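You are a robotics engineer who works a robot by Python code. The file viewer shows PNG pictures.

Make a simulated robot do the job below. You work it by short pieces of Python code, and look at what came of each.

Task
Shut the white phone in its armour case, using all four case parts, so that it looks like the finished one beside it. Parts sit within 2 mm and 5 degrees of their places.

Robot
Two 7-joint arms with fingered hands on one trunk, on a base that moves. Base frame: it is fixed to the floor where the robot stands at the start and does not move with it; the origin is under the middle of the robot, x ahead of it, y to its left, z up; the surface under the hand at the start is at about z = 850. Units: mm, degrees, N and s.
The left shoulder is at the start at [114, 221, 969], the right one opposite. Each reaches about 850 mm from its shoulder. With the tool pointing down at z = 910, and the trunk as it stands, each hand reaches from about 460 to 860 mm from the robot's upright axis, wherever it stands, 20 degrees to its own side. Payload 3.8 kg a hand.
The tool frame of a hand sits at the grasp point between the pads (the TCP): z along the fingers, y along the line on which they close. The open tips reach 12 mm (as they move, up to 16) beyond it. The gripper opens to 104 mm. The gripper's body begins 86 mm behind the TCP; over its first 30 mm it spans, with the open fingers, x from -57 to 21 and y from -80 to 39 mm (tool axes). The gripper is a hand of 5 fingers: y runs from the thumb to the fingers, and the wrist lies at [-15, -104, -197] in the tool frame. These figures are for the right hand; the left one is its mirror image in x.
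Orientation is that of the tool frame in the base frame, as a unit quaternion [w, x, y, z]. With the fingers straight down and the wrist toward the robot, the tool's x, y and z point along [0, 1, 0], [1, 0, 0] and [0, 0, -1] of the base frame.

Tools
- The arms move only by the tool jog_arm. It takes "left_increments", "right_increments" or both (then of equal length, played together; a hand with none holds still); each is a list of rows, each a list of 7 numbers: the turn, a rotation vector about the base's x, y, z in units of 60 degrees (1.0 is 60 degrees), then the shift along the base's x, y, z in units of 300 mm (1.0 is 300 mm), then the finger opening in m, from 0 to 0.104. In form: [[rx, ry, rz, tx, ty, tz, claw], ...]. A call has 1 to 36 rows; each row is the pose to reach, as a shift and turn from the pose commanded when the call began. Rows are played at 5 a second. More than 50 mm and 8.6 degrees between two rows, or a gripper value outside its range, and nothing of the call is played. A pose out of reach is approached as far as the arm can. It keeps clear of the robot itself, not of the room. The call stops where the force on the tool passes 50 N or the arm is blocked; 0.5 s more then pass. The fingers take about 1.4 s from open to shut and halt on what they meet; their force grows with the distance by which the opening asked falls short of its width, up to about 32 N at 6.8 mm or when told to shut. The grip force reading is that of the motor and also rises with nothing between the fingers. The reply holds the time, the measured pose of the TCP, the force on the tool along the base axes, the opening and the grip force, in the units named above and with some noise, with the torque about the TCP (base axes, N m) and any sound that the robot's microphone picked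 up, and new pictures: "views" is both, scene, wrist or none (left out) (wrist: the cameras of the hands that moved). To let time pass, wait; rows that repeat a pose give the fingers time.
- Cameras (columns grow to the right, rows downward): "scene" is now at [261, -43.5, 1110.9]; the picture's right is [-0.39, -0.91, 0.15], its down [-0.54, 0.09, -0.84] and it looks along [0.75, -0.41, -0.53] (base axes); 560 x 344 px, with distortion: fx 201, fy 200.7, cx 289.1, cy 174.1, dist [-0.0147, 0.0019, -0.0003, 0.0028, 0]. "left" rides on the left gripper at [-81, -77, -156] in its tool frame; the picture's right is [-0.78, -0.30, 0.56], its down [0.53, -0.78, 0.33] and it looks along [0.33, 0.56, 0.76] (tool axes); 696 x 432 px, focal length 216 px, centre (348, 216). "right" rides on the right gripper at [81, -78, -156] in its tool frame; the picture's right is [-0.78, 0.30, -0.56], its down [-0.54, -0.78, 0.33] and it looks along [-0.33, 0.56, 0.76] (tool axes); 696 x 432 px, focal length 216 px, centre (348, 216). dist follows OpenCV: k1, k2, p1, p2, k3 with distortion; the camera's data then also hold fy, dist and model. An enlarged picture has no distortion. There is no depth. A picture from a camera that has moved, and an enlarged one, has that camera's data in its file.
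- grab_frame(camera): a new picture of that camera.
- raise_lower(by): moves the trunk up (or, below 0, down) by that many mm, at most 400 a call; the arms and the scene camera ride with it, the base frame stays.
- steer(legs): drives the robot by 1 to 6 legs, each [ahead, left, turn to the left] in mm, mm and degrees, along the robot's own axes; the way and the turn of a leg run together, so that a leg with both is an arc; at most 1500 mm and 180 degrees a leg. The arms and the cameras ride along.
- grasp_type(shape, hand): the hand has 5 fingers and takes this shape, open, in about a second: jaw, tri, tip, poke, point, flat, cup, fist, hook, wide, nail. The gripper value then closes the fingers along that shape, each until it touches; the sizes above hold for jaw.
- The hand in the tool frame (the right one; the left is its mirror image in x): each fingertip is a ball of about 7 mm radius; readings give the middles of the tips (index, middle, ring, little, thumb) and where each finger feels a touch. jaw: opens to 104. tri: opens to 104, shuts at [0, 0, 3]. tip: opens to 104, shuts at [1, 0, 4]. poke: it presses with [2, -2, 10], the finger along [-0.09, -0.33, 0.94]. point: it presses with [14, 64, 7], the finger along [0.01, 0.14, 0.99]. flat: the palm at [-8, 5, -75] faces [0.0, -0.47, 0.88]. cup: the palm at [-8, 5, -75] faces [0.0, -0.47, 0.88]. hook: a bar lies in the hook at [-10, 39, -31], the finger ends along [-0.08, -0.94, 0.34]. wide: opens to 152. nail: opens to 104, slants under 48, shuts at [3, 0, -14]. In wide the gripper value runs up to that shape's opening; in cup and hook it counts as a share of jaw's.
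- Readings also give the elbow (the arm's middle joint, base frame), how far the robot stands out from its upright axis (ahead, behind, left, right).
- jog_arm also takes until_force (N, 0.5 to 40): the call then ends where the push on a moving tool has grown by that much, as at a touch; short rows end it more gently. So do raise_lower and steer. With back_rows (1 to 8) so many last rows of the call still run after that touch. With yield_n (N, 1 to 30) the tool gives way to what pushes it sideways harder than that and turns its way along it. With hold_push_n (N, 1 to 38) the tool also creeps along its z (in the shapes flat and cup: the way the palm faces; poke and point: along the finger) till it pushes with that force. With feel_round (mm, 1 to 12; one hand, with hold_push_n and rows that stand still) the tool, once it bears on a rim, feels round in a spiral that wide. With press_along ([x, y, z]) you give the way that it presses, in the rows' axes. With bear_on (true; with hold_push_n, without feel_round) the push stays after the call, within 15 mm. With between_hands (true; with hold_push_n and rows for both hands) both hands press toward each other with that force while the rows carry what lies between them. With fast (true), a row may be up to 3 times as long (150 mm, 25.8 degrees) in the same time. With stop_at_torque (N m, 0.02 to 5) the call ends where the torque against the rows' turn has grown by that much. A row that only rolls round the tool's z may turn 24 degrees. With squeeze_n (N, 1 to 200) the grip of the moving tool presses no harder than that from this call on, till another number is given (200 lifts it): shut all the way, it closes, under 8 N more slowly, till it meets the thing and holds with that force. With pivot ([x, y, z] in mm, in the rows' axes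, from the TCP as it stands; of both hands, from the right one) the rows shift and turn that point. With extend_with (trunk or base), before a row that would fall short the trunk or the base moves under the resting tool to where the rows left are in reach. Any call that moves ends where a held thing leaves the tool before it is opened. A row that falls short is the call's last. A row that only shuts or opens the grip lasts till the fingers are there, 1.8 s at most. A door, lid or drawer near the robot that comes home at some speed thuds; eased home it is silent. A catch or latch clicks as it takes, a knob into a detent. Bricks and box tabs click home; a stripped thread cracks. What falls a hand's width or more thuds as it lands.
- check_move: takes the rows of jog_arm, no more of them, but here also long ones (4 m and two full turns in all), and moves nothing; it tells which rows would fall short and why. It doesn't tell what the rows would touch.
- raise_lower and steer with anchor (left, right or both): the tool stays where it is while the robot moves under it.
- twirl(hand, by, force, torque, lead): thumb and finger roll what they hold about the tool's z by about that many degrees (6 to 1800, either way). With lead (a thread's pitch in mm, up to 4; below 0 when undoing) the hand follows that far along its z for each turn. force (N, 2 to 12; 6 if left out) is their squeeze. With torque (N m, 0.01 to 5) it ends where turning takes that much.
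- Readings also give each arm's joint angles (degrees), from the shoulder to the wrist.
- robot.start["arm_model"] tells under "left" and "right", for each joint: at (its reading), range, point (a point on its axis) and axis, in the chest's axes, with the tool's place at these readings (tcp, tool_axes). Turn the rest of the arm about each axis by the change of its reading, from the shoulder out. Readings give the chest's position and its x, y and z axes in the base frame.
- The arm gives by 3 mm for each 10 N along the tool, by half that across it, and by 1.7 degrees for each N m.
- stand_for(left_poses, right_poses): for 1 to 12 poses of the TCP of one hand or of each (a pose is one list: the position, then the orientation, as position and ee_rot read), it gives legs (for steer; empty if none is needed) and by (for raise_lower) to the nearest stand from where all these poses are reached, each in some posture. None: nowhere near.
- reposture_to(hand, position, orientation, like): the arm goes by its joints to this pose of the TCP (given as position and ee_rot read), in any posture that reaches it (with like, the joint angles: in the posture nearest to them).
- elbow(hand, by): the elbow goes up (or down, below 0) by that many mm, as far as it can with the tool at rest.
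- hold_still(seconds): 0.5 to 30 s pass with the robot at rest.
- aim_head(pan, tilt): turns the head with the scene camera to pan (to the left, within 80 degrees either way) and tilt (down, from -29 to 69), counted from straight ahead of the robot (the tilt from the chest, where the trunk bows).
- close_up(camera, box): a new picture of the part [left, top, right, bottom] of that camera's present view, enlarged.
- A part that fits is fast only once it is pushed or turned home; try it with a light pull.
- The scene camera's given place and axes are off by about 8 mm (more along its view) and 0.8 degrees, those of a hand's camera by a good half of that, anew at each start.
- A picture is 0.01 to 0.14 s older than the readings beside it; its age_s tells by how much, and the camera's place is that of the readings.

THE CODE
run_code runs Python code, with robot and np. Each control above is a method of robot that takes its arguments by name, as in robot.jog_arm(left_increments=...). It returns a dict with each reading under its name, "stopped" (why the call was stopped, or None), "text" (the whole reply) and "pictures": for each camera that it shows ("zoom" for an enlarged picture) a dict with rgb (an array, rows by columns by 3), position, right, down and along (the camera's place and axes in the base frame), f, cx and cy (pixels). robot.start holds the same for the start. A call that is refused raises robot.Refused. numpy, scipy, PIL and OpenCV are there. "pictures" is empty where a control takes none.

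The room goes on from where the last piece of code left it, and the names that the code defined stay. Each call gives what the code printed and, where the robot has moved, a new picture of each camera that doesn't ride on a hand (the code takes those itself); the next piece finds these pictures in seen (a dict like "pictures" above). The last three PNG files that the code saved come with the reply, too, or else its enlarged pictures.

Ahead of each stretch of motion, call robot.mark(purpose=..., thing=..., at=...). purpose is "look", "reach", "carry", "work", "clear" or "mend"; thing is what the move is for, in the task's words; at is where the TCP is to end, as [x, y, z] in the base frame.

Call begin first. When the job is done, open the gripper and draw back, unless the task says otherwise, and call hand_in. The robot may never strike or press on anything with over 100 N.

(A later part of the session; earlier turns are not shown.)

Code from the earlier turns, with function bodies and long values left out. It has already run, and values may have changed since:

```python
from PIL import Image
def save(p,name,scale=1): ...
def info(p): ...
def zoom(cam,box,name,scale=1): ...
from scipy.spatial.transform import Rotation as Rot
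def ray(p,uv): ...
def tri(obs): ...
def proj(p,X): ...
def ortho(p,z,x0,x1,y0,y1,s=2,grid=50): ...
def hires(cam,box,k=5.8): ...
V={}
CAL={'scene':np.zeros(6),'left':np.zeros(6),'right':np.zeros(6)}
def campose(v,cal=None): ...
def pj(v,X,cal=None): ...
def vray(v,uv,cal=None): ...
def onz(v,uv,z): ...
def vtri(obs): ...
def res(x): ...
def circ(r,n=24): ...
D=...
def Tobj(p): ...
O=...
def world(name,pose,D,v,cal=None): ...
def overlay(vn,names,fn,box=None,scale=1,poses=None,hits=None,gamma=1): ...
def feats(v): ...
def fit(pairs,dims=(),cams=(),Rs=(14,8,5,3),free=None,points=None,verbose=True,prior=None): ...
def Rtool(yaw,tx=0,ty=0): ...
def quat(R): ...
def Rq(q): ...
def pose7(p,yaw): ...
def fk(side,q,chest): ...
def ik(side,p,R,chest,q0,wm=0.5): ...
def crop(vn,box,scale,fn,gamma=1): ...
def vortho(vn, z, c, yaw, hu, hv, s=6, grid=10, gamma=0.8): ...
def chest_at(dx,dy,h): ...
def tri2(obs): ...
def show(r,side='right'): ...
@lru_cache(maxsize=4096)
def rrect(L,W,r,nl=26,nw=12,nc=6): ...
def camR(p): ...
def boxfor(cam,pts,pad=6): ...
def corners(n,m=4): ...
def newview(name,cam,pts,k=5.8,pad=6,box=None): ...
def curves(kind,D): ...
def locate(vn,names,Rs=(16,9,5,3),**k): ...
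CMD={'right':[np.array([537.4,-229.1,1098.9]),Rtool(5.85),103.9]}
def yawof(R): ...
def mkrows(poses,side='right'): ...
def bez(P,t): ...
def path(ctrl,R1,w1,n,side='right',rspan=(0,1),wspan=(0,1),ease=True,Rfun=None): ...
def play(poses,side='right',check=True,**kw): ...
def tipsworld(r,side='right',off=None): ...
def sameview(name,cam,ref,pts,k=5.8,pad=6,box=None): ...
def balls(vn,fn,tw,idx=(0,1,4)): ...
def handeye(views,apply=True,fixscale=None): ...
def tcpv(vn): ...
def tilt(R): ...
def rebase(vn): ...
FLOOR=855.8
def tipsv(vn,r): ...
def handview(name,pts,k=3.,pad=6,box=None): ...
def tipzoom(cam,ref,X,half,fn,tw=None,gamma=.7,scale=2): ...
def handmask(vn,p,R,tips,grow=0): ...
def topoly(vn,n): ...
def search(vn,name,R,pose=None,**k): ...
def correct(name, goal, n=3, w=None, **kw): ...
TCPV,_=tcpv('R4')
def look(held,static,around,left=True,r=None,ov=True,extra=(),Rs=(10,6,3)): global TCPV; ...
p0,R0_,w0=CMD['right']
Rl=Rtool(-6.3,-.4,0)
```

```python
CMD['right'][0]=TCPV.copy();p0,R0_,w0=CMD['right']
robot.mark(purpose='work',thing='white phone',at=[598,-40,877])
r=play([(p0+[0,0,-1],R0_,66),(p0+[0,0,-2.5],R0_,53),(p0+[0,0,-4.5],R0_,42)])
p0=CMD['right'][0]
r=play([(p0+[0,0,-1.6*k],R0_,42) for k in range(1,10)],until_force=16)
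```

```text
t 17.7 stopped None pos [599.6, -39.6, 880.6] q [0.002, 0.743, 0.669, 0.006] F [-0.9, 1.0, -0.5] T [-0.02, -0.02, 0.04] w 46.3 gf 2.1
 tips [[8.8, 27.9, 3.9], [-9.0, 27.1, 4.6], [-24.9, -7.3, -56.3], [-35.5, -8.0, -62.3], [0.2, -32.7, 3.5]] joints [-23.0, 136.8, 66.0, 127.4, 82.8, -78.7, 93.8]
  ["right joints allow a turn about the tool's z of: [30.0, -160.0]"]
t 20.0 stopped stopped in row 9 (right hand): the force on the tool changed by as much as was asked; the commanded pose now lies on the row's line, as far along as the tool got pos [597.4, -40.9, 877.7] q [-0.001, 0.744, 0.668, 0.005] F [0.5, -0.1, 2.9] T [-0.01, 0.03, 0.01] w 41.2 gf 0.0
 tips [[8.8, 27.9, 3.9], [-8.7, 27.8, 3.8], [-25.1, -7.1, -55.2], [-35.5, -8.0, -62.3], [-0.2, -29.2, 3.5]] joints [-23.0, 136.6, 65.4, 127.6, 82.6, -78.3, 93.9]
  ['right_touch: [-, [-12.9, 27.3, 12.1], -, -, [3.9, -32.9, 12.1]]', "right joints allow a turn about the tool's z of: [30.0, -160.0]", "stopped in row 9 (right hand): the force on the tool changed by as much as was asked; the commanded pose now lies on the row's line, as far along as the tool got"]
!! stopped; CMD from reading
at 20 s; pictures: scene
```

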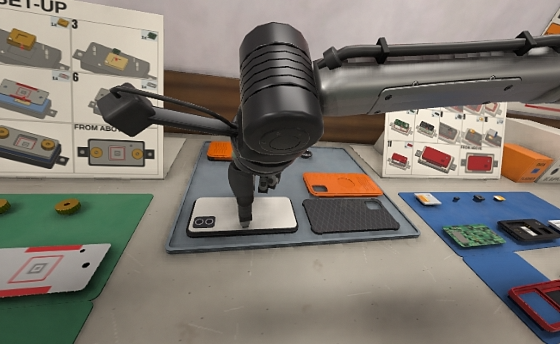

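```python
vs=look(['phone','frame'],['fin','tray','liner','shell'],['frame','phone'],ov=False,Rs=(6,3),left=True)
tw=tipsv(vs[0],r);print(tw.round(1))
ZV={}
for cam,ref,half,nm in [('scene',vs[1],20,'a'),('right',vs[0],45,'b'),('left',vs[2],45,'c')]:
    v=tipzoom(cam,ref,tw[4]+[0,0,2],half,nm+'.png',tw[[0,1,4]],scale=1.5);v['cam']='z'+nm;CAL['z'+nm]=CAL['_z'].copy();V['z'+nm]=v
```

```text
R10 [206.  61. 435. 350.] (1011, 1041, 3)
S10 [163. 160. 411. 259.] (633, 1639, 3)
L10 [440.  78. 696. 318.] (991, 1016, 3)
{'R10': [-0.05, 0.02, 0.01, 0.72, -0.74, -0.61], 'S10': [0.04, 0.02, 0.01, -0.48, 0.22, 0.2], 'L10': [-0.04, 0.18, 0.2, -1.43, -0.29, 1.8]}
tcp [598.29 -40.34 877.19] -6.1 [-0.25  0.4 ] cmd [597.4 -40.9 877.7] -6.3 [-0.4  0. ]
phone [597.74 -39.32 865.14  -5.78  -0.05  -0.01] {'R10': (90, 0.45), 'S10': (139, 0.24), 'L10': (79, 1.15)}
frame [598.13 -39.14 860.59  -5.84] {'R10': (53, 0.2), 'S10': (66, 0.13), 'L10': (33, 1.34)}
[[627.  -34.5 873.5]
 [625.  -51.9 873.4]
 [588.3 -64.9 932.2]
 [586.3 -75.2 939.2]
 [569.3 -37.4 873.6]]
at 20 s; pictures: a.png, b.png, c.png
```

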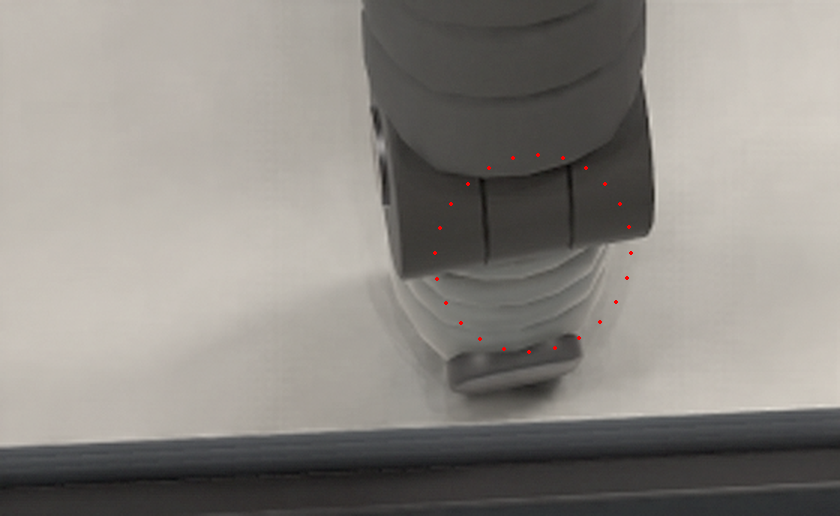

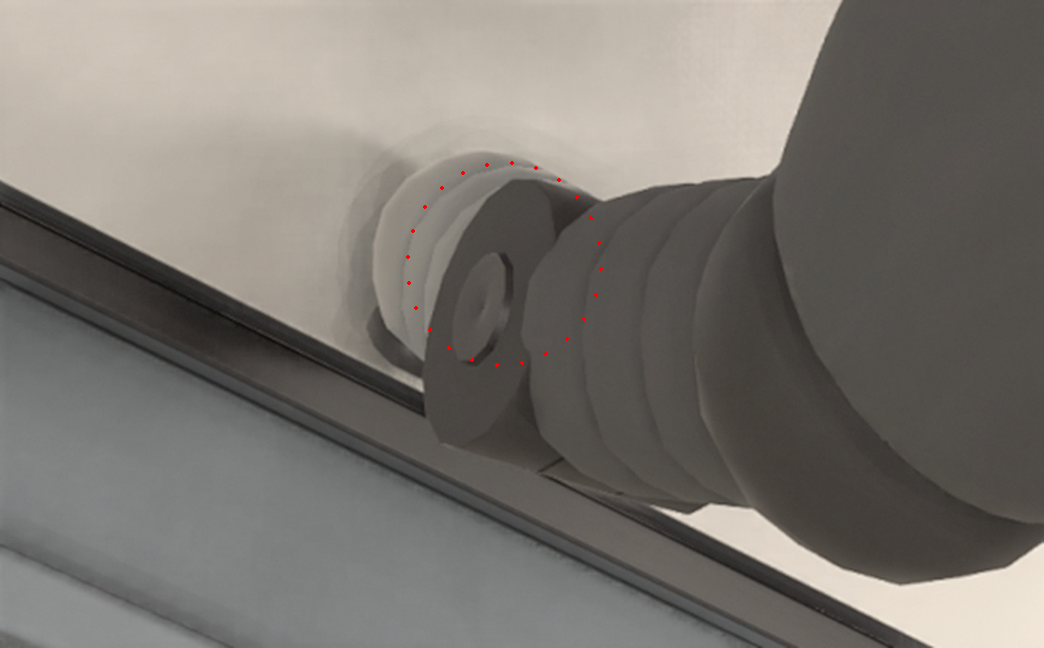

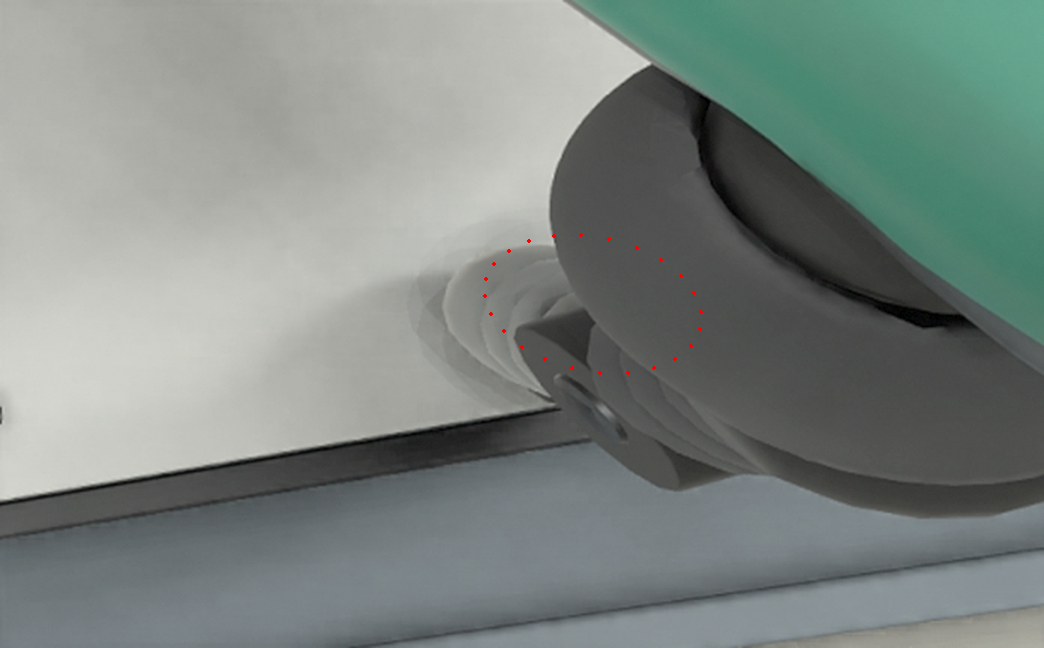

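```python
CMD['right'][0]=TCPV.copy()+[0,0,-.8];CMD['right'][1]=tcpv(vs[0])[1]
def loc(n,across,along,z,yaw=None):
    a=np.radians(-5.8 if yaw is None else yaw);return np.array([O[n][0]+across*np.cos(a)-along*np.sin(a),O[n][1]+across*np.sin(a)+along*np.cos(a),z])
TIP=11.4
LIN0=O['liner'].copy()
tgt=loc('liner',-4,-12,FLOOR+TIP+13)
robot.mark(purpose='reach',thing='dark liner',at=[float(a) for a in loc('liner',9,-12,FLOOR+TIP).round()])
p0=CMD['right'][0];y0=yawof(CMD['right'][1])
def yawfun(y0,y1): return lambda a:Rtool(y0+(y1-y0)*a)
def path2(ctrl,y0,y1,w1,n,rs=(0,1),ws=(0,1),t0=(0,0),t1=(0,0)):
    # position along a bezier by its own parameter, yaw with a trapezoid profile
    p0,R0,w0=CMD['right'];out=[]
    def trap(u,a=.15):
        u=min(max(u,0),1);v=1/(1-a)
        return v*u*u/(2*a) if u<a else 1-v*(1-u)**2/(2*a) if u>1-a else v*(u-a/2)
    for k in range(1,n+1):
        u=k/n;a=trap((u-rs[0])/(rs[1]-rs[0]),.1);b=min(max((u-ws[0])/(ws[1]-ws[0]),0),1)
        out.append((bez([p0]+ctrl,trap(u,.1)),Rtool(y0+(y1-y0)*a,*(np.array(t0)*(1-a)+np.array(t1)*a)),w0+(w1-w0)*b))
    return out
P=path2([p0+[0,0,60],p0+[-5,-150,30],tgt+[0,0,25],tgt],y0,174.2,76,27,rs=(.04,1),ws=(.15,.7))
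for q in P[::3]: print(q[0].round(1),round(yawof(q[1])))
fin=[(loc('liner',9,-12,FLOOR+TIP-2),Rtool(174.2),78)]
print(robot.check_move(right_increments=mkrows(P+fin))['text'])
```

```text
[598.3 -40.4 878.2] -6
[597.9 -49.8 896.7] 6
[596.1 -77.2 908.5] 30
[ 592.7 -113.7  912.1] 53
[ 587.8 -152.1  910.6] 76
[ 581.9 -186.7  906.3] 99
[ 575.7 -213.6  900.2] 122
[ 570.5 -230.7  892.6] 146
[ 567.8 -237.4  883.1] 168
right hand would fall short: row 27, 28 (row 27: joint 2, 7 at its end (1 is at the shoulder); short by 3.0 mm and 52.0 degrees; another posture of the arm reaches the last pose; with extend_with the robot looks for a place from which the rows are in reach)
right fingertips at the last pose, as now bent (base frame): [[551.0, -245.0, 861.0], [553.0, -227.0, 861.0], [590.0, -215.0, 920.0], [592.0, -205.0, 927.0], [609.0, -242.0, 862.0]]
at 20 s; pictures: scene
```

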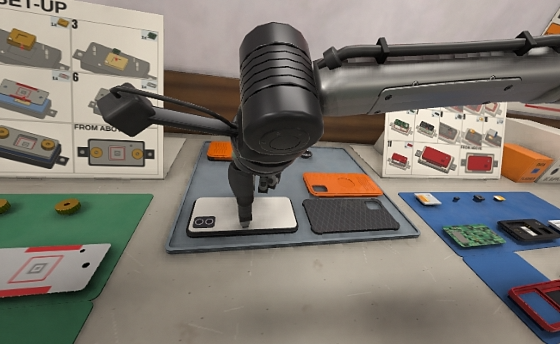

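```python
def mkrows(poses,side='right'):
    p0,R0,_=CMD[side];rows=[];prev=np.zeros(3)
    for p,R,w in poses:
        rv=np.degrees(Rot.from_matrix(R@R0.T).as_rotvec());n=np.linalg.norm(rv)
        if n>90:
            alt=rv*(n-360)/n
            if np.linalg.norm(alt-prev)<np.linalg.norm(rv-prev): rv=alt
        prev=rv
        rows.append([float(a) for a in np.r_[rv/60,(np.array(p)-p0)/300,w/1000]])
    return rows
print(robot.check_move(right_increments=mkrows(P+fin))['text'])
ch=(np.array(r['chest position']),np.array(r['chest axes']).T);q=np.array(r['right_joint angles'],float)
for pp in P[::4]+P[-1:]+fin:
    q,e,m=ik('right',pp[0],pp[1],ch,q);print(round(yawof(pp[1])),q.round(),round(e,1),round(m))
```

```text
every row is in reach
right fingertips at the last pose, as now bent (base frame): [[551.0, -245.0, 861.0], [553.0, -227.0, 861.0], [590.0, -215.0, 920.0], [592.0, -205.0, 927.0], [609.0, -242.0, 862.0]]
-6 [-28. 136.  70. 127.  81. -82.  93.] 0.0 11
14 [-21. 126.  66. 128.  87. -69.  66.] 0.0 16
45 [-15. 112.  58. 125. 107. -59.  16.] 0.0 19
76 [-20. 106.  61. 114. 128. -69. -33.] 0.0 30
107 [-25. 109.  61. 102. 141. -87. -70.] 0.0 23
138 [ -23.  117.   53.   94.  146. -102. -101.] 0.0 13
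168 [ -20.  127.   44.   93.  144. -110. -131.] 0.0 5
174 [ -20.  129.   43.   94.  143. -111. -136.] 0.0 4
174 [ -24.  130.   44.   91.  141. -110. -138.] 0.0 5
at 20 s; pictures: scene
```

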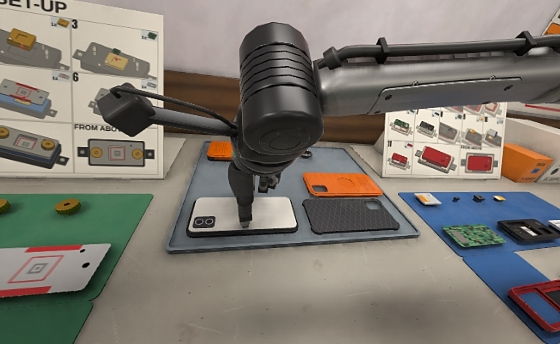

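```python
r=play(P)
vs=look(['liner','shell'],['fin','tray','frame','phone'],['liner','shell'],left=False,Rs=(6,3),extra=corners('frame'))
```

```text
t 25.9 stopped None pos [566.0, -237.1, 879.6] q [0.002, -0.67, 0.743, 0.004] F [0.0, 0.4, -0.8] T [0.02, 0.01, -0.02] w 76.3 gf 0.1
 tips [[9.2, 45.1, 5.3], [-9.7, 44.7, 4.3], [-25.1, -7.1, -55.2], [-35.5, -8.0, -62.3], [0.6, -44.7, 2.6]] joints [-28.7, 123.8, 55.8, 94.0, 138.2, -115.0, -131.2]
  ["right joints allow a turn about the tool's z of: [300.0, -40.0]"]
R11 [ 32. 178. 560. 432.] (852, 1751, 3)
S11 [163. 160. 410. 259.] (632, 1629, 3)
{'R11': [-0.12, -0.22, -0.08, 1.71, -2.18, 0.66], 'S11': [0.03, 0.0, 0.02, -0.19, -0.05, -0.28]}
tcp [ 563.21 -237.94  880.58] 174.08 [ 0.13 -0.35] cmd [ 567.65 -237.69  880.2 ] 174.2 [0. 0.]
liner [ 572.79 -226.19  861.09  174.21] {'R11': (34, 0.04), 'S11': (66, 0.2)}
shell [ 660.54 -258.49  863.78   -5.77] {'R11': (31, 0.24), 'S11': (91, 0.25)}
at 26 s; pictures: scene, ov_R.png, ov_S.png
```

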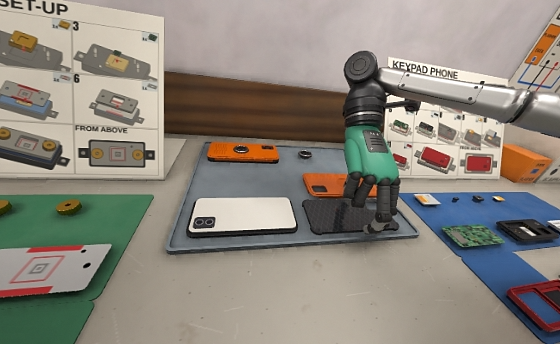

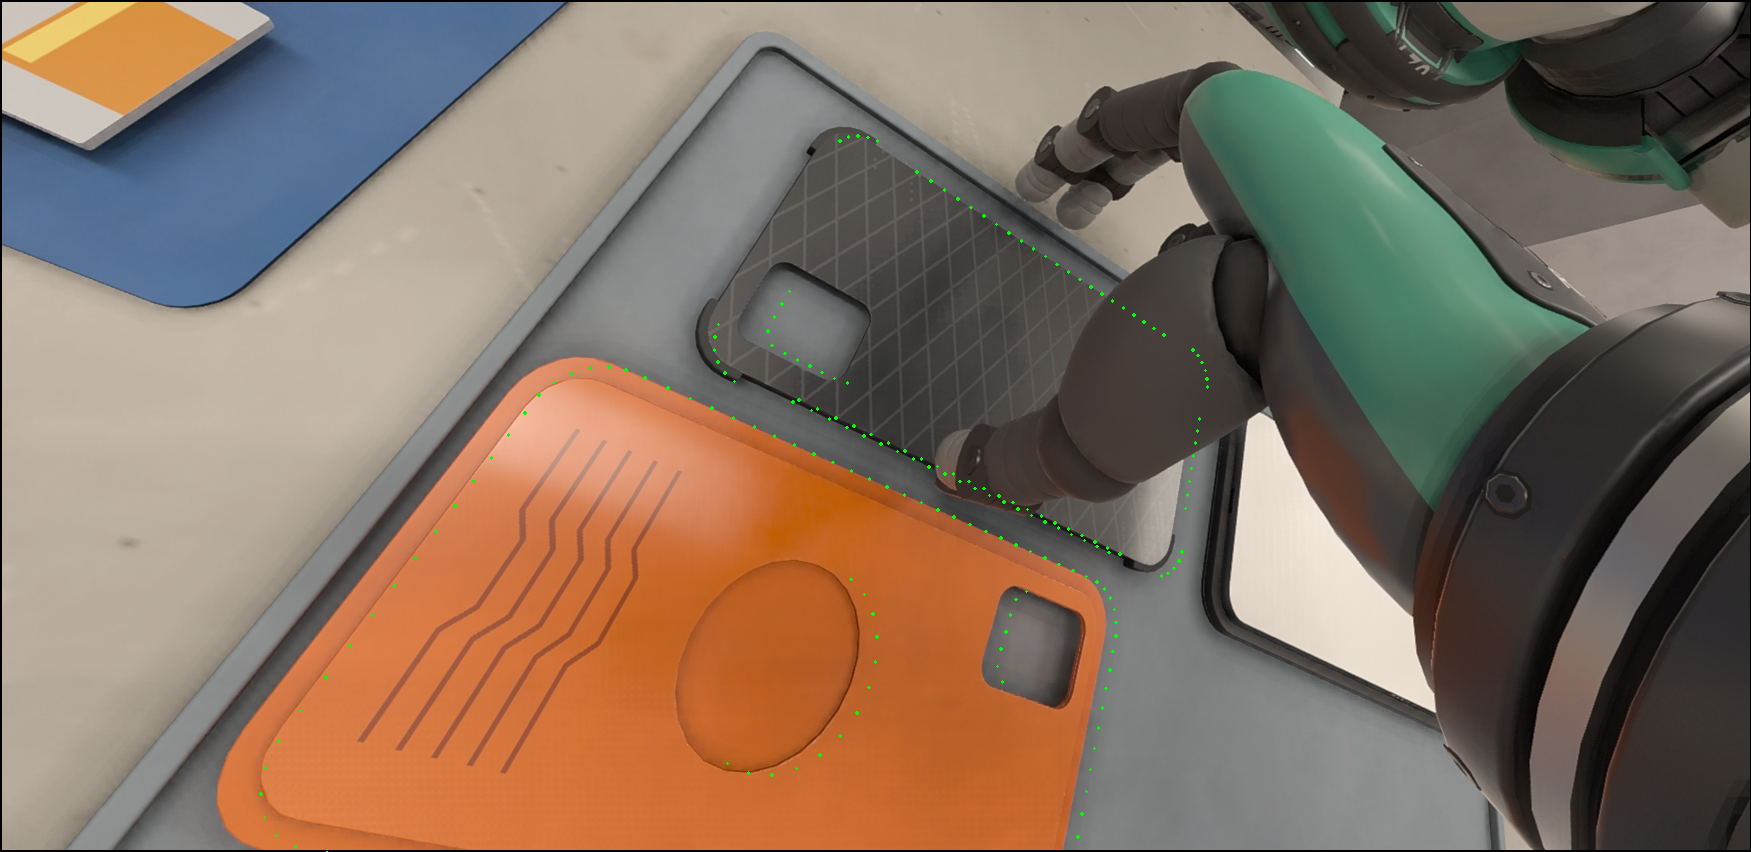

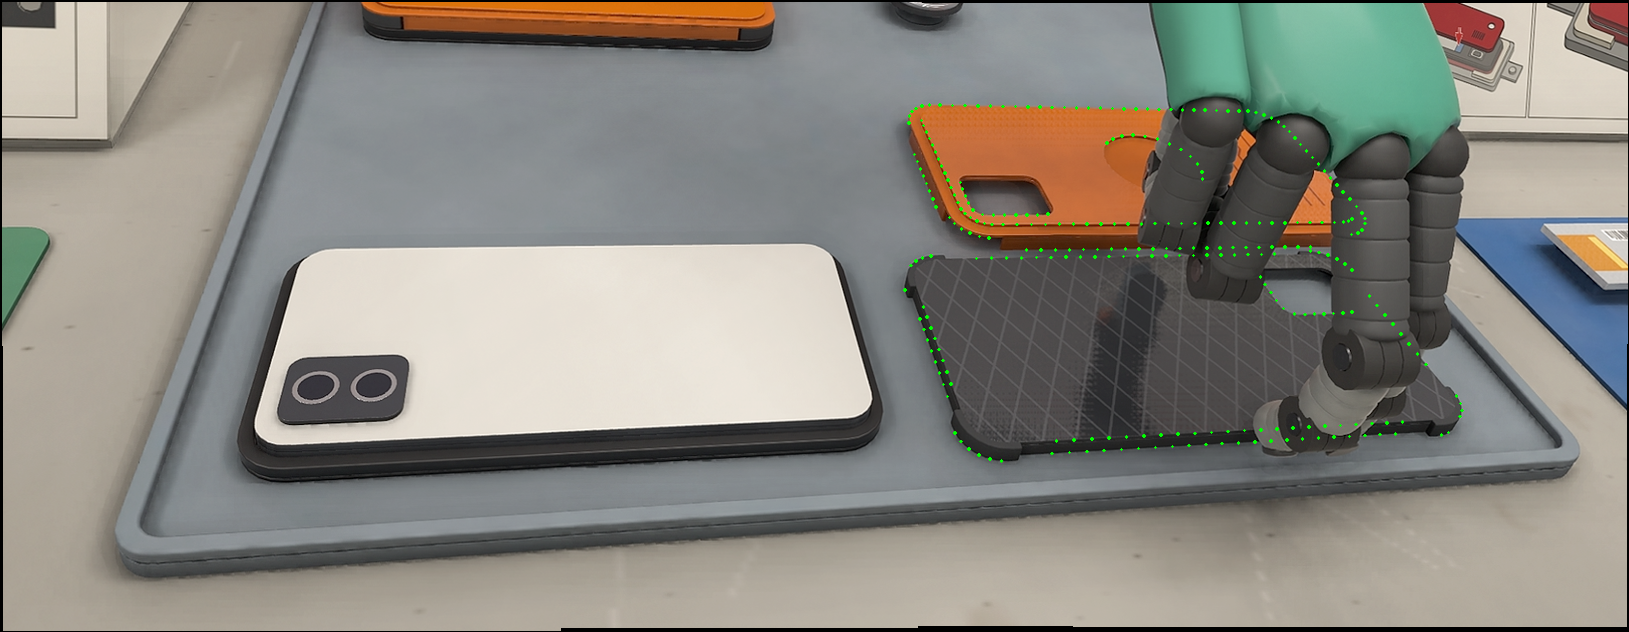

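```python
O['liner']=LIN0.copy();O['shell']=np.array([660.63,-258.47,863.8,-5.82])
CAL['R11']=CAL['right']+np.r_[0,0,0,camR(V['R11']).T@np.array([0,-6,0])]
V['R11'].pop('mask',None)
locate('R11',['tray','liner','shell','frame','phone'],Rs=(20,12,6))
p,R=tcpv('R11');handmask('R11',p,R,r['right_fingertips'],3)
locate('R11',['tray','liner','shell','frame','phone'],Rs=(6,3))
overlay('R11',['tray','liner','shell','frame','phone'],'ov_R.png',gamma=.8)
handeye(['S0','L0','R0','S1','R1','L1','R2','R3','R4','S4','R5','S5','R6','S6','R7','S7','R9','S9','R11','S11'],apply=False)
```

```text
frame [598.13 -39.14 860.59  -5.84] {'R11': (17, 2.79)}
liner [ 572.84 -226.16  861.12  174.2 ] {'R11': (63, 0.67)}
phone [597.74 -39.32 865.14  -5.78  -0.05  -0.01] {'R11': (46, 0.37)}
shell [ 660.63 -258.47  863.8    -5.82] {'R11': (47, 0.43)}
tray [ 695.4  -149.51  859.07   -5.8 ] {'R11': (41, 0.4)}
R11 [-2.31 -2.14 -0.63  8.76 -8.76 -7.32]
frame [598.13 -39.14 860.59  -5.84] {'R11': (2, 0.56)}
liner [ 572.84 -226.16  861.12  174.2 ] {'R11': (36, 0.62)}
phone [597.74 -39.32 865.14  -5.78  -0.05  -0.01] {}
shell [ 660.63 -258.47  863.8    -5.82] {'R11': (39, 0.34)}
tray [ 695.4  -149.51  859.07   -5.8 ] {'R11': (23, 0.2)}
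R11 [-1.97 -1.2  -0.71  5.45 -7.23 -7.33]
scale 1.0 rot [ 0.08  0.33 -0.27] t [ 3.2  -0.29 -4.41]
scene [-0.92 -0.66  0.23 -6.96  0.59 14.17]
left [-0.28  0.07  0.58 -2.23 -3.59  6.9 ]
right [-0.69 -0.01  0.17 -0.86 -0.9  -2.04]
S0 [-0.02  0.03  0.03 -0.47  0.69  0.43]
L0 [ 0.01  0.05 -0.04  0.28  0.14 -0.44]
R0 [ 0.07 -0.16  0.03  0.49  0.12 -0.38]
S1 [ 0.03  0.03 -0.    0.12 -0.46  0.24]
R1 [ 0.12 -0.21  0.02  0.22 -1.48 -0.21]
L1 [ 0.   -0.03  0.03 -0.09 -0.13  0.49]
R2 [-0.17 -0.11 -0.    0.36  0.65 -1.03]
R3 [-0.18 -0.18 -0.05 -0.9   0.65 -1.95]
R4 [ 0.02 -0.24  0.   -0.1   0.08 -0.71]
S4 [ 0.01  0.01  0.01  0.23 -0.06 -0.14]
R5 [-0.11 -0.11 -0.01  0.5  -0.54 -0.44]
S5 [-0.01 -0.03 -0.    0.12  0.08 -0.31]
R6 [ 0.04 -0.14 -0.01  0.24 -0.12 -0.66]
S6 [-0.01 -0.   -0.01  0.12  0.02 -0.18]
R7 [ 0.01 -0.14 -0.05 -0.51  0.57 -0.41]
S7 [-0.   -0.01 -0.01  0.13  0.02 -0.19]
R9 [-0.01 -0.16 -0.02 -0.16  0.12  0.47]
S9 [-0.   -0.02 -0.01  0.09 -0.02 -0.21]
R11 [-0.19 -1.57  0.06 -0.46 -0.2   5.32]
S11 [ 0.02 -0.01 -0.   -0.19 -0.13  0.3 ]
at 26 s; pictures: ov_R.png
```

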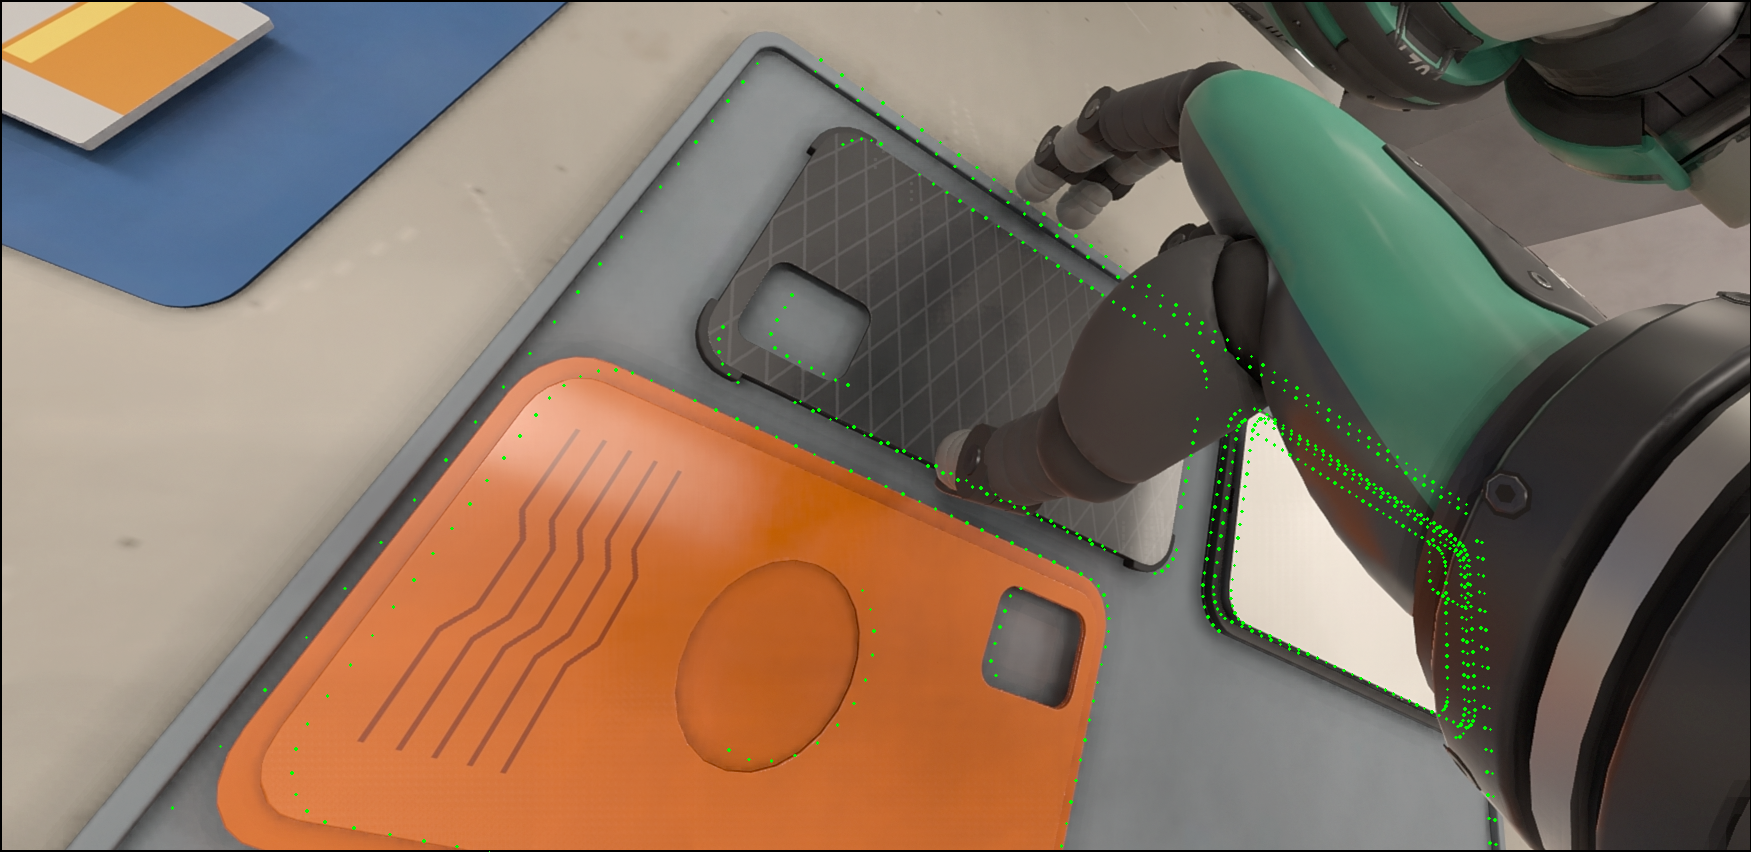

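```python
CAL['R11']=CAL['right']+np.r_[0,0,0,camR(V['R11']).T@np.array([0,7,0])]
p,R=tcpv('R11');handmask('R11',p,R,r['right_fingertips'],1)
locate('R11',['tray','liner','shell','frame','phone'],Rs=(16,10,6,3))
overlay('R11',['tray','liner','shell','frame','phone'],'ov_R.png',gamma=.8)
handeye(['S0','L0','R0','S1','R1','L1','R2','R3','R4','S4','R5','S5','R6','S6','R7','S7','R9','S9','R11','S11'],apply=False)
```

```text
frame [598.13 -39.14 860.59  -5.84] {'R11': (16, 0.01)}
liner [ 572.84 -226.16  861.12  174.2 ] {'R11': (49, 0.24)}
phone [597.74 -39.32 865.14  -5.78  -0.05  -0.01] {'R11': (24, 0.51)}
shell [ 660.63 -258.47  863.8    -5.82] {'R11': (84, 0.24)}
tray [ 695.4  -149.51  859.07   -5.8 ] {'R11': (60, 0.01)}
R11 [-0.03  0.24  0.13  4.35  4.08 -3.84]
scale 0.9996 rot [-0.   -0.01  0.02] t [ 0.59 -2.59 -0.38]
scene [-0.52 -0.87  0.12 -1.8   1.6  10.98]
left [-0.14 -0.13  0.2  -0.09 -0.85  0.75]
right [-0.13  0.21  0.11  1.71  3.54 -4.87]
S0 [ 0.01  0.02  0.03  0.02 -0.13  0.01]
L0 [ 0.03  0.04 -0.04  0.48 -0.38 -0.65]
R0 [ 0.02  0.03  0.04  0.14  0.11 -0.64]
S1 [ 0.03  0.03 -0.    0.03 -0.37  0.31]
R1 [ 0.03 -0.02  0.03 -0.77 -0.58  0.1 ]
L1 [-0.02 -0.03  0.04 -0.48  0.32  0.66]
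R2 [-0.04  0.03  0.01  0.88  0.16  0.29]
R3 [-0.05 -0.04 -0.04 -0.2   0.14 -0.59]
R4 [ 0.02 -0.06  0.01 -0.12  0.11 -0.18]
S4 [ 0.    0.01  0.01  0.14  0.04 -0.08]
R5 [-0.1   0.07 -0.02  0.49 -0.57  0.03]
S5 [-0.02 -0.02 -0.    0.03  0.18 -0.25]
R6 [ 0.05  0.03 -0.02  0.26 -0.2  -0.2 ]
S6 [-0.01 -0.   -0.01  0.03  0.12 -0.12]
R7 [ 0.03  0.03 -0.07 -0.48  0.48  0.05]
S7 [-0.01 -0.01 -0.01  0.04  0.12 -0.13]
R9 [ 0.01  0.02 -0.01 -0.19  0.15  1.08]
S9 [-0.01 -0.02 -0.01  0.01  0.08 -0.15]
R11 [-0.02  0.09  0.05 -0.03  0.23  0.09]
S11 [ 0.02 -0.01  0.   -0.28 -0.04  0.36]
at 26 s; pictures: ov_R.png
```

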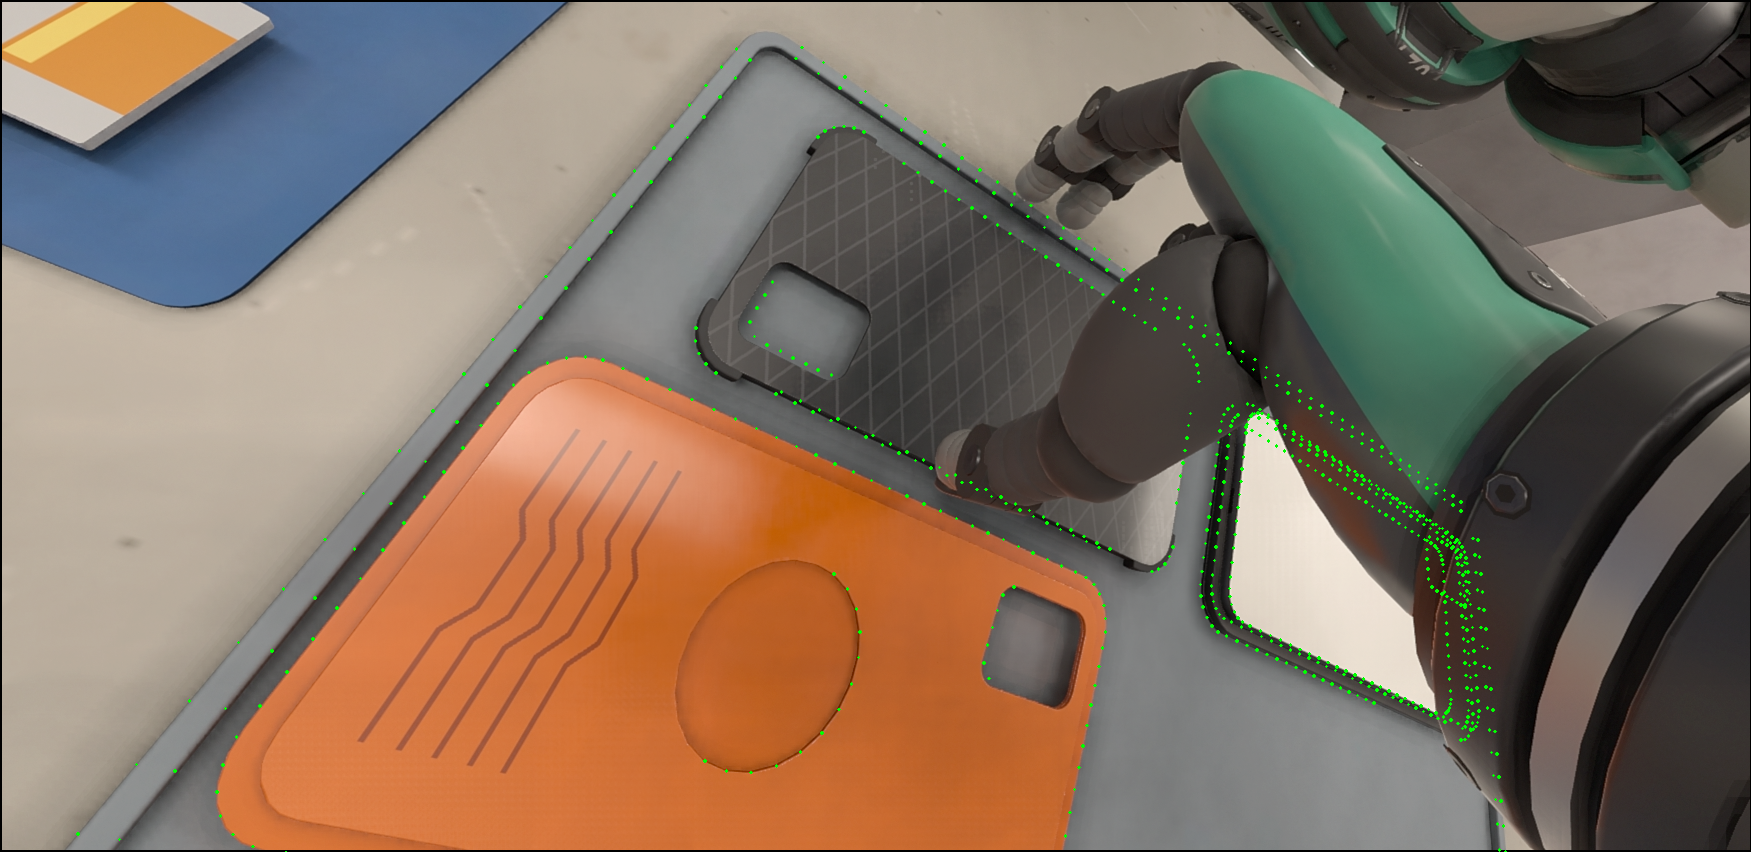

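```python
handeye(['S0','L0','R0','S1','R1','L1','R2','R3','R4','S4','R5','S5','R6','S6','R7','S7','R9','S9','R11','S11'],apply=True)
D.update(nwu=60.2,nwv=20.1,nwL=31,nwW=22.3)
fit([(v,'liner') for v in ['R11','S11','S1','R1']],['nwu','nwv','nwL','nwW','nbL','nbW','nbr','nL','nW','nh'],Rs=(6,3))
FLOOR=O['frame'][2]-D['fh']+.1;print(FLOOR,O['liner'][2]-D['nh'],O['shell'][2]-D['sh'])
for vn in ['R3','R10','R11']: p,R=tcpv(vn);print(vn,p.round(2),round(yawof(R),2),tilt(R))
tw=tipsv('R11',r);print(tw.round(1))
for cam,ref,half,nm,c in [('scene','S11',24,'a',(tw[0]+tw[1])/2+[0,0,5]),('right','R11',50,'b',tw[0]+[0,0,8]),('right','R11',55,'c',tw[4])]:
    v=tipzoom(cam,ref,c,half,nm+'.png',tw[[0,1,4]],scale=1.7);v['cam']='z'+nm;CAL['z'+nm]=CAL['_z'].copy();V['z'+nm]=v
```

```text
scale 0.9996 rot [-0.   -0.01  0.02] t [ 0.59 -2.59 -0.38]
scene [-0.52 -0.87  0.12 -1.8   1.6  10.98]
left [-0.14 -0.13  0.2  -0.09 -0.85  0.75]
right [-0.13  0.21  0.11  1.71  3.54 -4.87]
S0 [ 0.01  0.02  0.03  0.02 -0.13  0.01]
L0 [ 0.03  0.04 -0.04  0.48 -0.38 -0.65]
R0 [ 0.02  0.03  0.04  0.14  0.11 -0.64]
S1 [ 0.03  0.03 -0.    0.03 -0.37  0.31]
R1 [ 0.03 -0.02  0.03 -0.77 -0.58  0.1 ]
L1 [-0.02 -0.03  0.04 -0.48  0.32  0.66]
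R2 [-0.04  0.03  0.01  0.88  0.16  0.29]
R3 [-0.05 -0.04 -0.04 -0.2   0.14 -0.59]
R4 [ 0.02 -0.06  0.01 -0.12  0.11 -0.18]
S4 [ 0.    0.01  0.01  0.14  0.04 -0.08]
R5 [-0.1   0.07 -0.02  0.49 -0.57  0.03]
S5 [-0.02 -0.02 -0.    0.03  0.18 -0.25]
R6 [ 0.05  0.03 -0.02  0.26 -0.2  -0.2 ]
S6 [-0.01 -0.   -0.01  0.03  0.12 -0.12]
R7 [ 0.03  0.03 -0.07 -0.48  0.48  0.05]
S7 [-0.01 -0.01 -0.01  0.04  0.12 -0.13]
R9 [ 0.01  0.02 -0.01 -0.19  0.15  1.08]
S9 [-0.01 -0.02 -0.01  0.01  0.08 -0.15]
R11 [-0.02  0.09  0.05 -0.03  0.23  0.09]
S11 [ 0.02 -0.01  0.   -0.28 -0.04  0.36]
liner [ 573.48 -228.77  860.72  174.22] {'R11': (55, 0.22), 'S11': (66, 0.22), 'S1': (123, 0.22), 'R1': (115, 0.24)}
{'nwu': 59.12, 'nwv': 20.06, 'nwL': 29.59, 'nwW': 23.47, 'nbL': 167.85, 'nbW': 81.82, 'nbr': 12.67, 'nL': 164.34, 'nW': 78.37, 'nh': 5.35}
855.4681723736439 855.3784682217499 855.2278979974727
R3 [702.25 -81.52 866.95] -19.48 [ 0.07 -0.09]
R10 [598.44 -40.35 877.16] -6.07 [-0.24  0.4 ]
R11 [ 564.85 -238.06  880.06] 174.06 [-0.19 -0.42]
[[ 519.  -242.5  874.8]
 [ 521.4 -223.8  876. ]
 [ 574.7 -214.2  935.4]
 [ 576.6 -204.1  942.6]
 [ 609.2 -243.3  877.3]]
at 26 s; pictures: a.png, b.png, c.png
```

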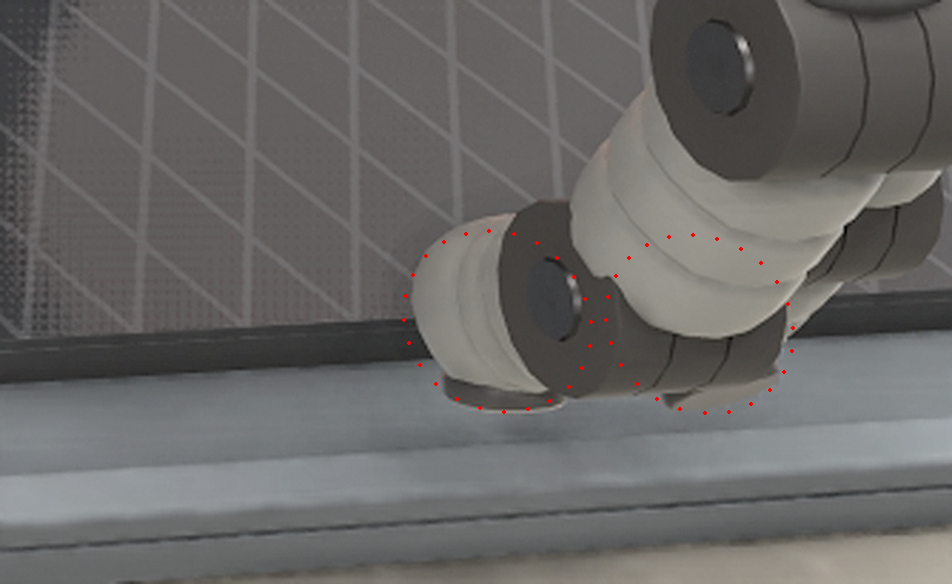

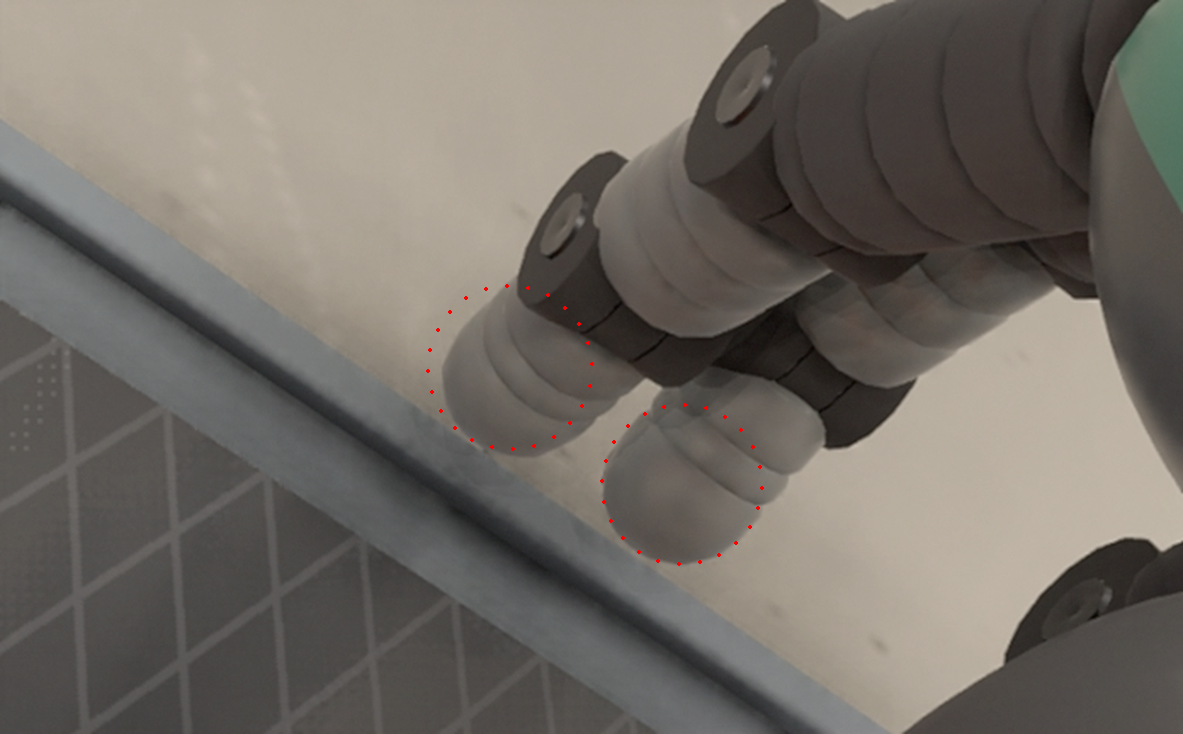

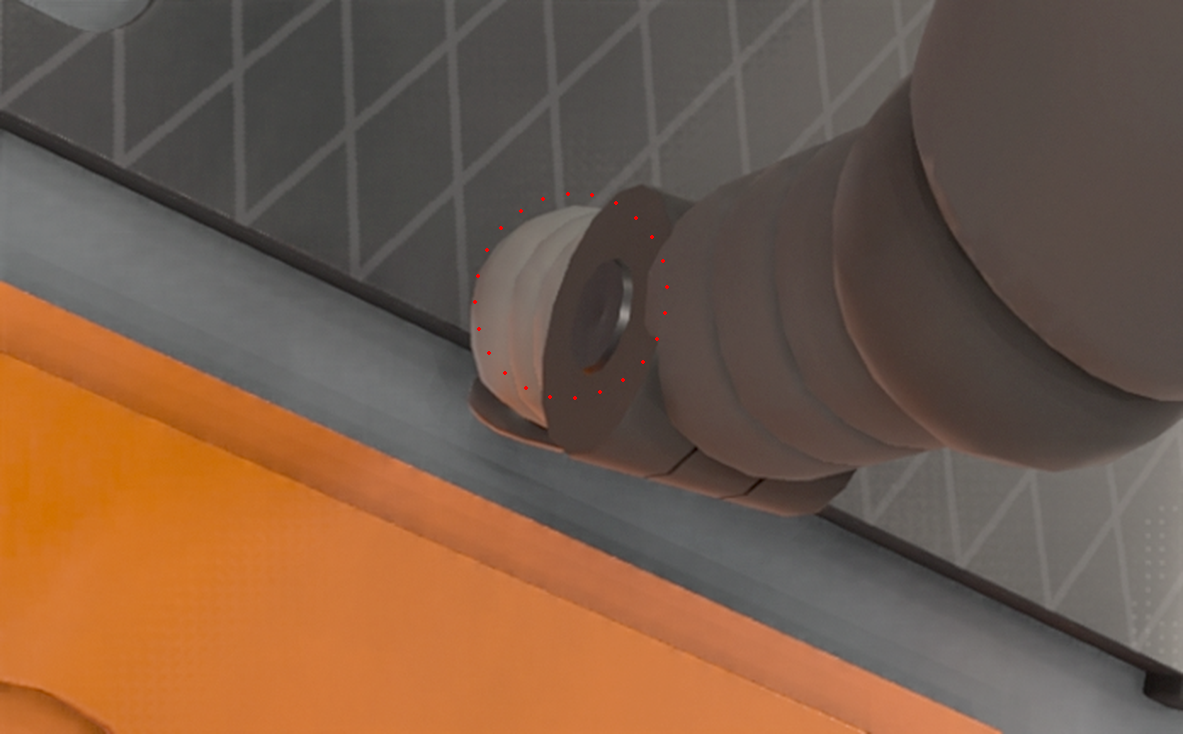

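```python
TIP=11.55;LIN0=O['liner'].copy()
TCPV,Rv=tcpv('R11');CMD['right'][0]=TCPV.copy();CMD['right'][1]=Rv
Rg=Rtool(174.2,-.4,0)
P=[(loc('liner',a,-11,FLOOR+TIP+h),Rg,81) for a,h in [(-7.3,10.5),(-7,8),(-6.5,6),(-5,4.8),(-2.5,4),(.5,3.7),(3.5,3.2),(6,2.3),(8.5,1.4),(10.5,.8)]]
r=play(P,until_force=8)
O['liner'][:2]=loc('liner',8.5,0,0)[:2];O['shell'][:2]=loc('shell',17,0,0)[:2]
vs=look(['liner','shell'],['fin','tray','frame','phone'],['liner','shell'],left=False,Rs=(20,12,6,3),extra=corners('frame'))
```

```text
t 28.4 stopped stopped in row 10 (right hand): the force on the tool changed by as much as was asked; the commanded pose now lies on the row's line, as far along as the tool got pos [579.2, -239.9, 870.9] q [-0.001, -0.673, 0.74, 0.001] F [-0.8, 0.2, 1.0] T [-0.03, -0.09, -0.01] w 83.2 gf 0.1
 tips [[9.0, 48.0, 3.5], [-8.4, 47.7, 3.4], [-25.1, -7.1, -55.2], [-35.5, -8.0, -62.3], [0.2, -51.7, 1.8]] joints [-30.3, 125.7, 55.5, 91.2, 137.0, -114.8, -133.5]
  ['right_touch: [-, -, -, -, [1.9, -58.5, 8.8]]', "right joints allow a turn about the tool's z of: [300.0, -40.0]", "stopped in row 10 (right hand): the force on the tool changed by as much as was asked; the commanded pose now lies on the row's line, as far along as the tool got"]
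!! stopped; CMD from reading
R12 [  0. 169. 575. 432.] (872, 1785, 3)
S12 [165. 156. 409. 259.] (744, 1498, 3)
{'R12': [-0.11, -0.14, 0.02, 1.16, -1.75, 0.53], 'S12': [-0.05, -0.02, 0.01, 0.16, -0.3, -0.05]}
tcp [ 577.21 -239.69  871.  ] 174.56 [0.07 0.08] cmd [ 579.2 -239.9  870.9] 174.2 [-0.4 -0. ]
liner [ 578.68 -231.61  855.89  174.19] {'R12': (10, 0.46), 'S12': (38, 0.23)}
shell [ 671.84 -262.65  863.36   -6.42] {'R12': (74, 0.54), 'S12': (81, 0.2)}
at 28 s; pictures: scene, ov_R.png, ov_S.png
```

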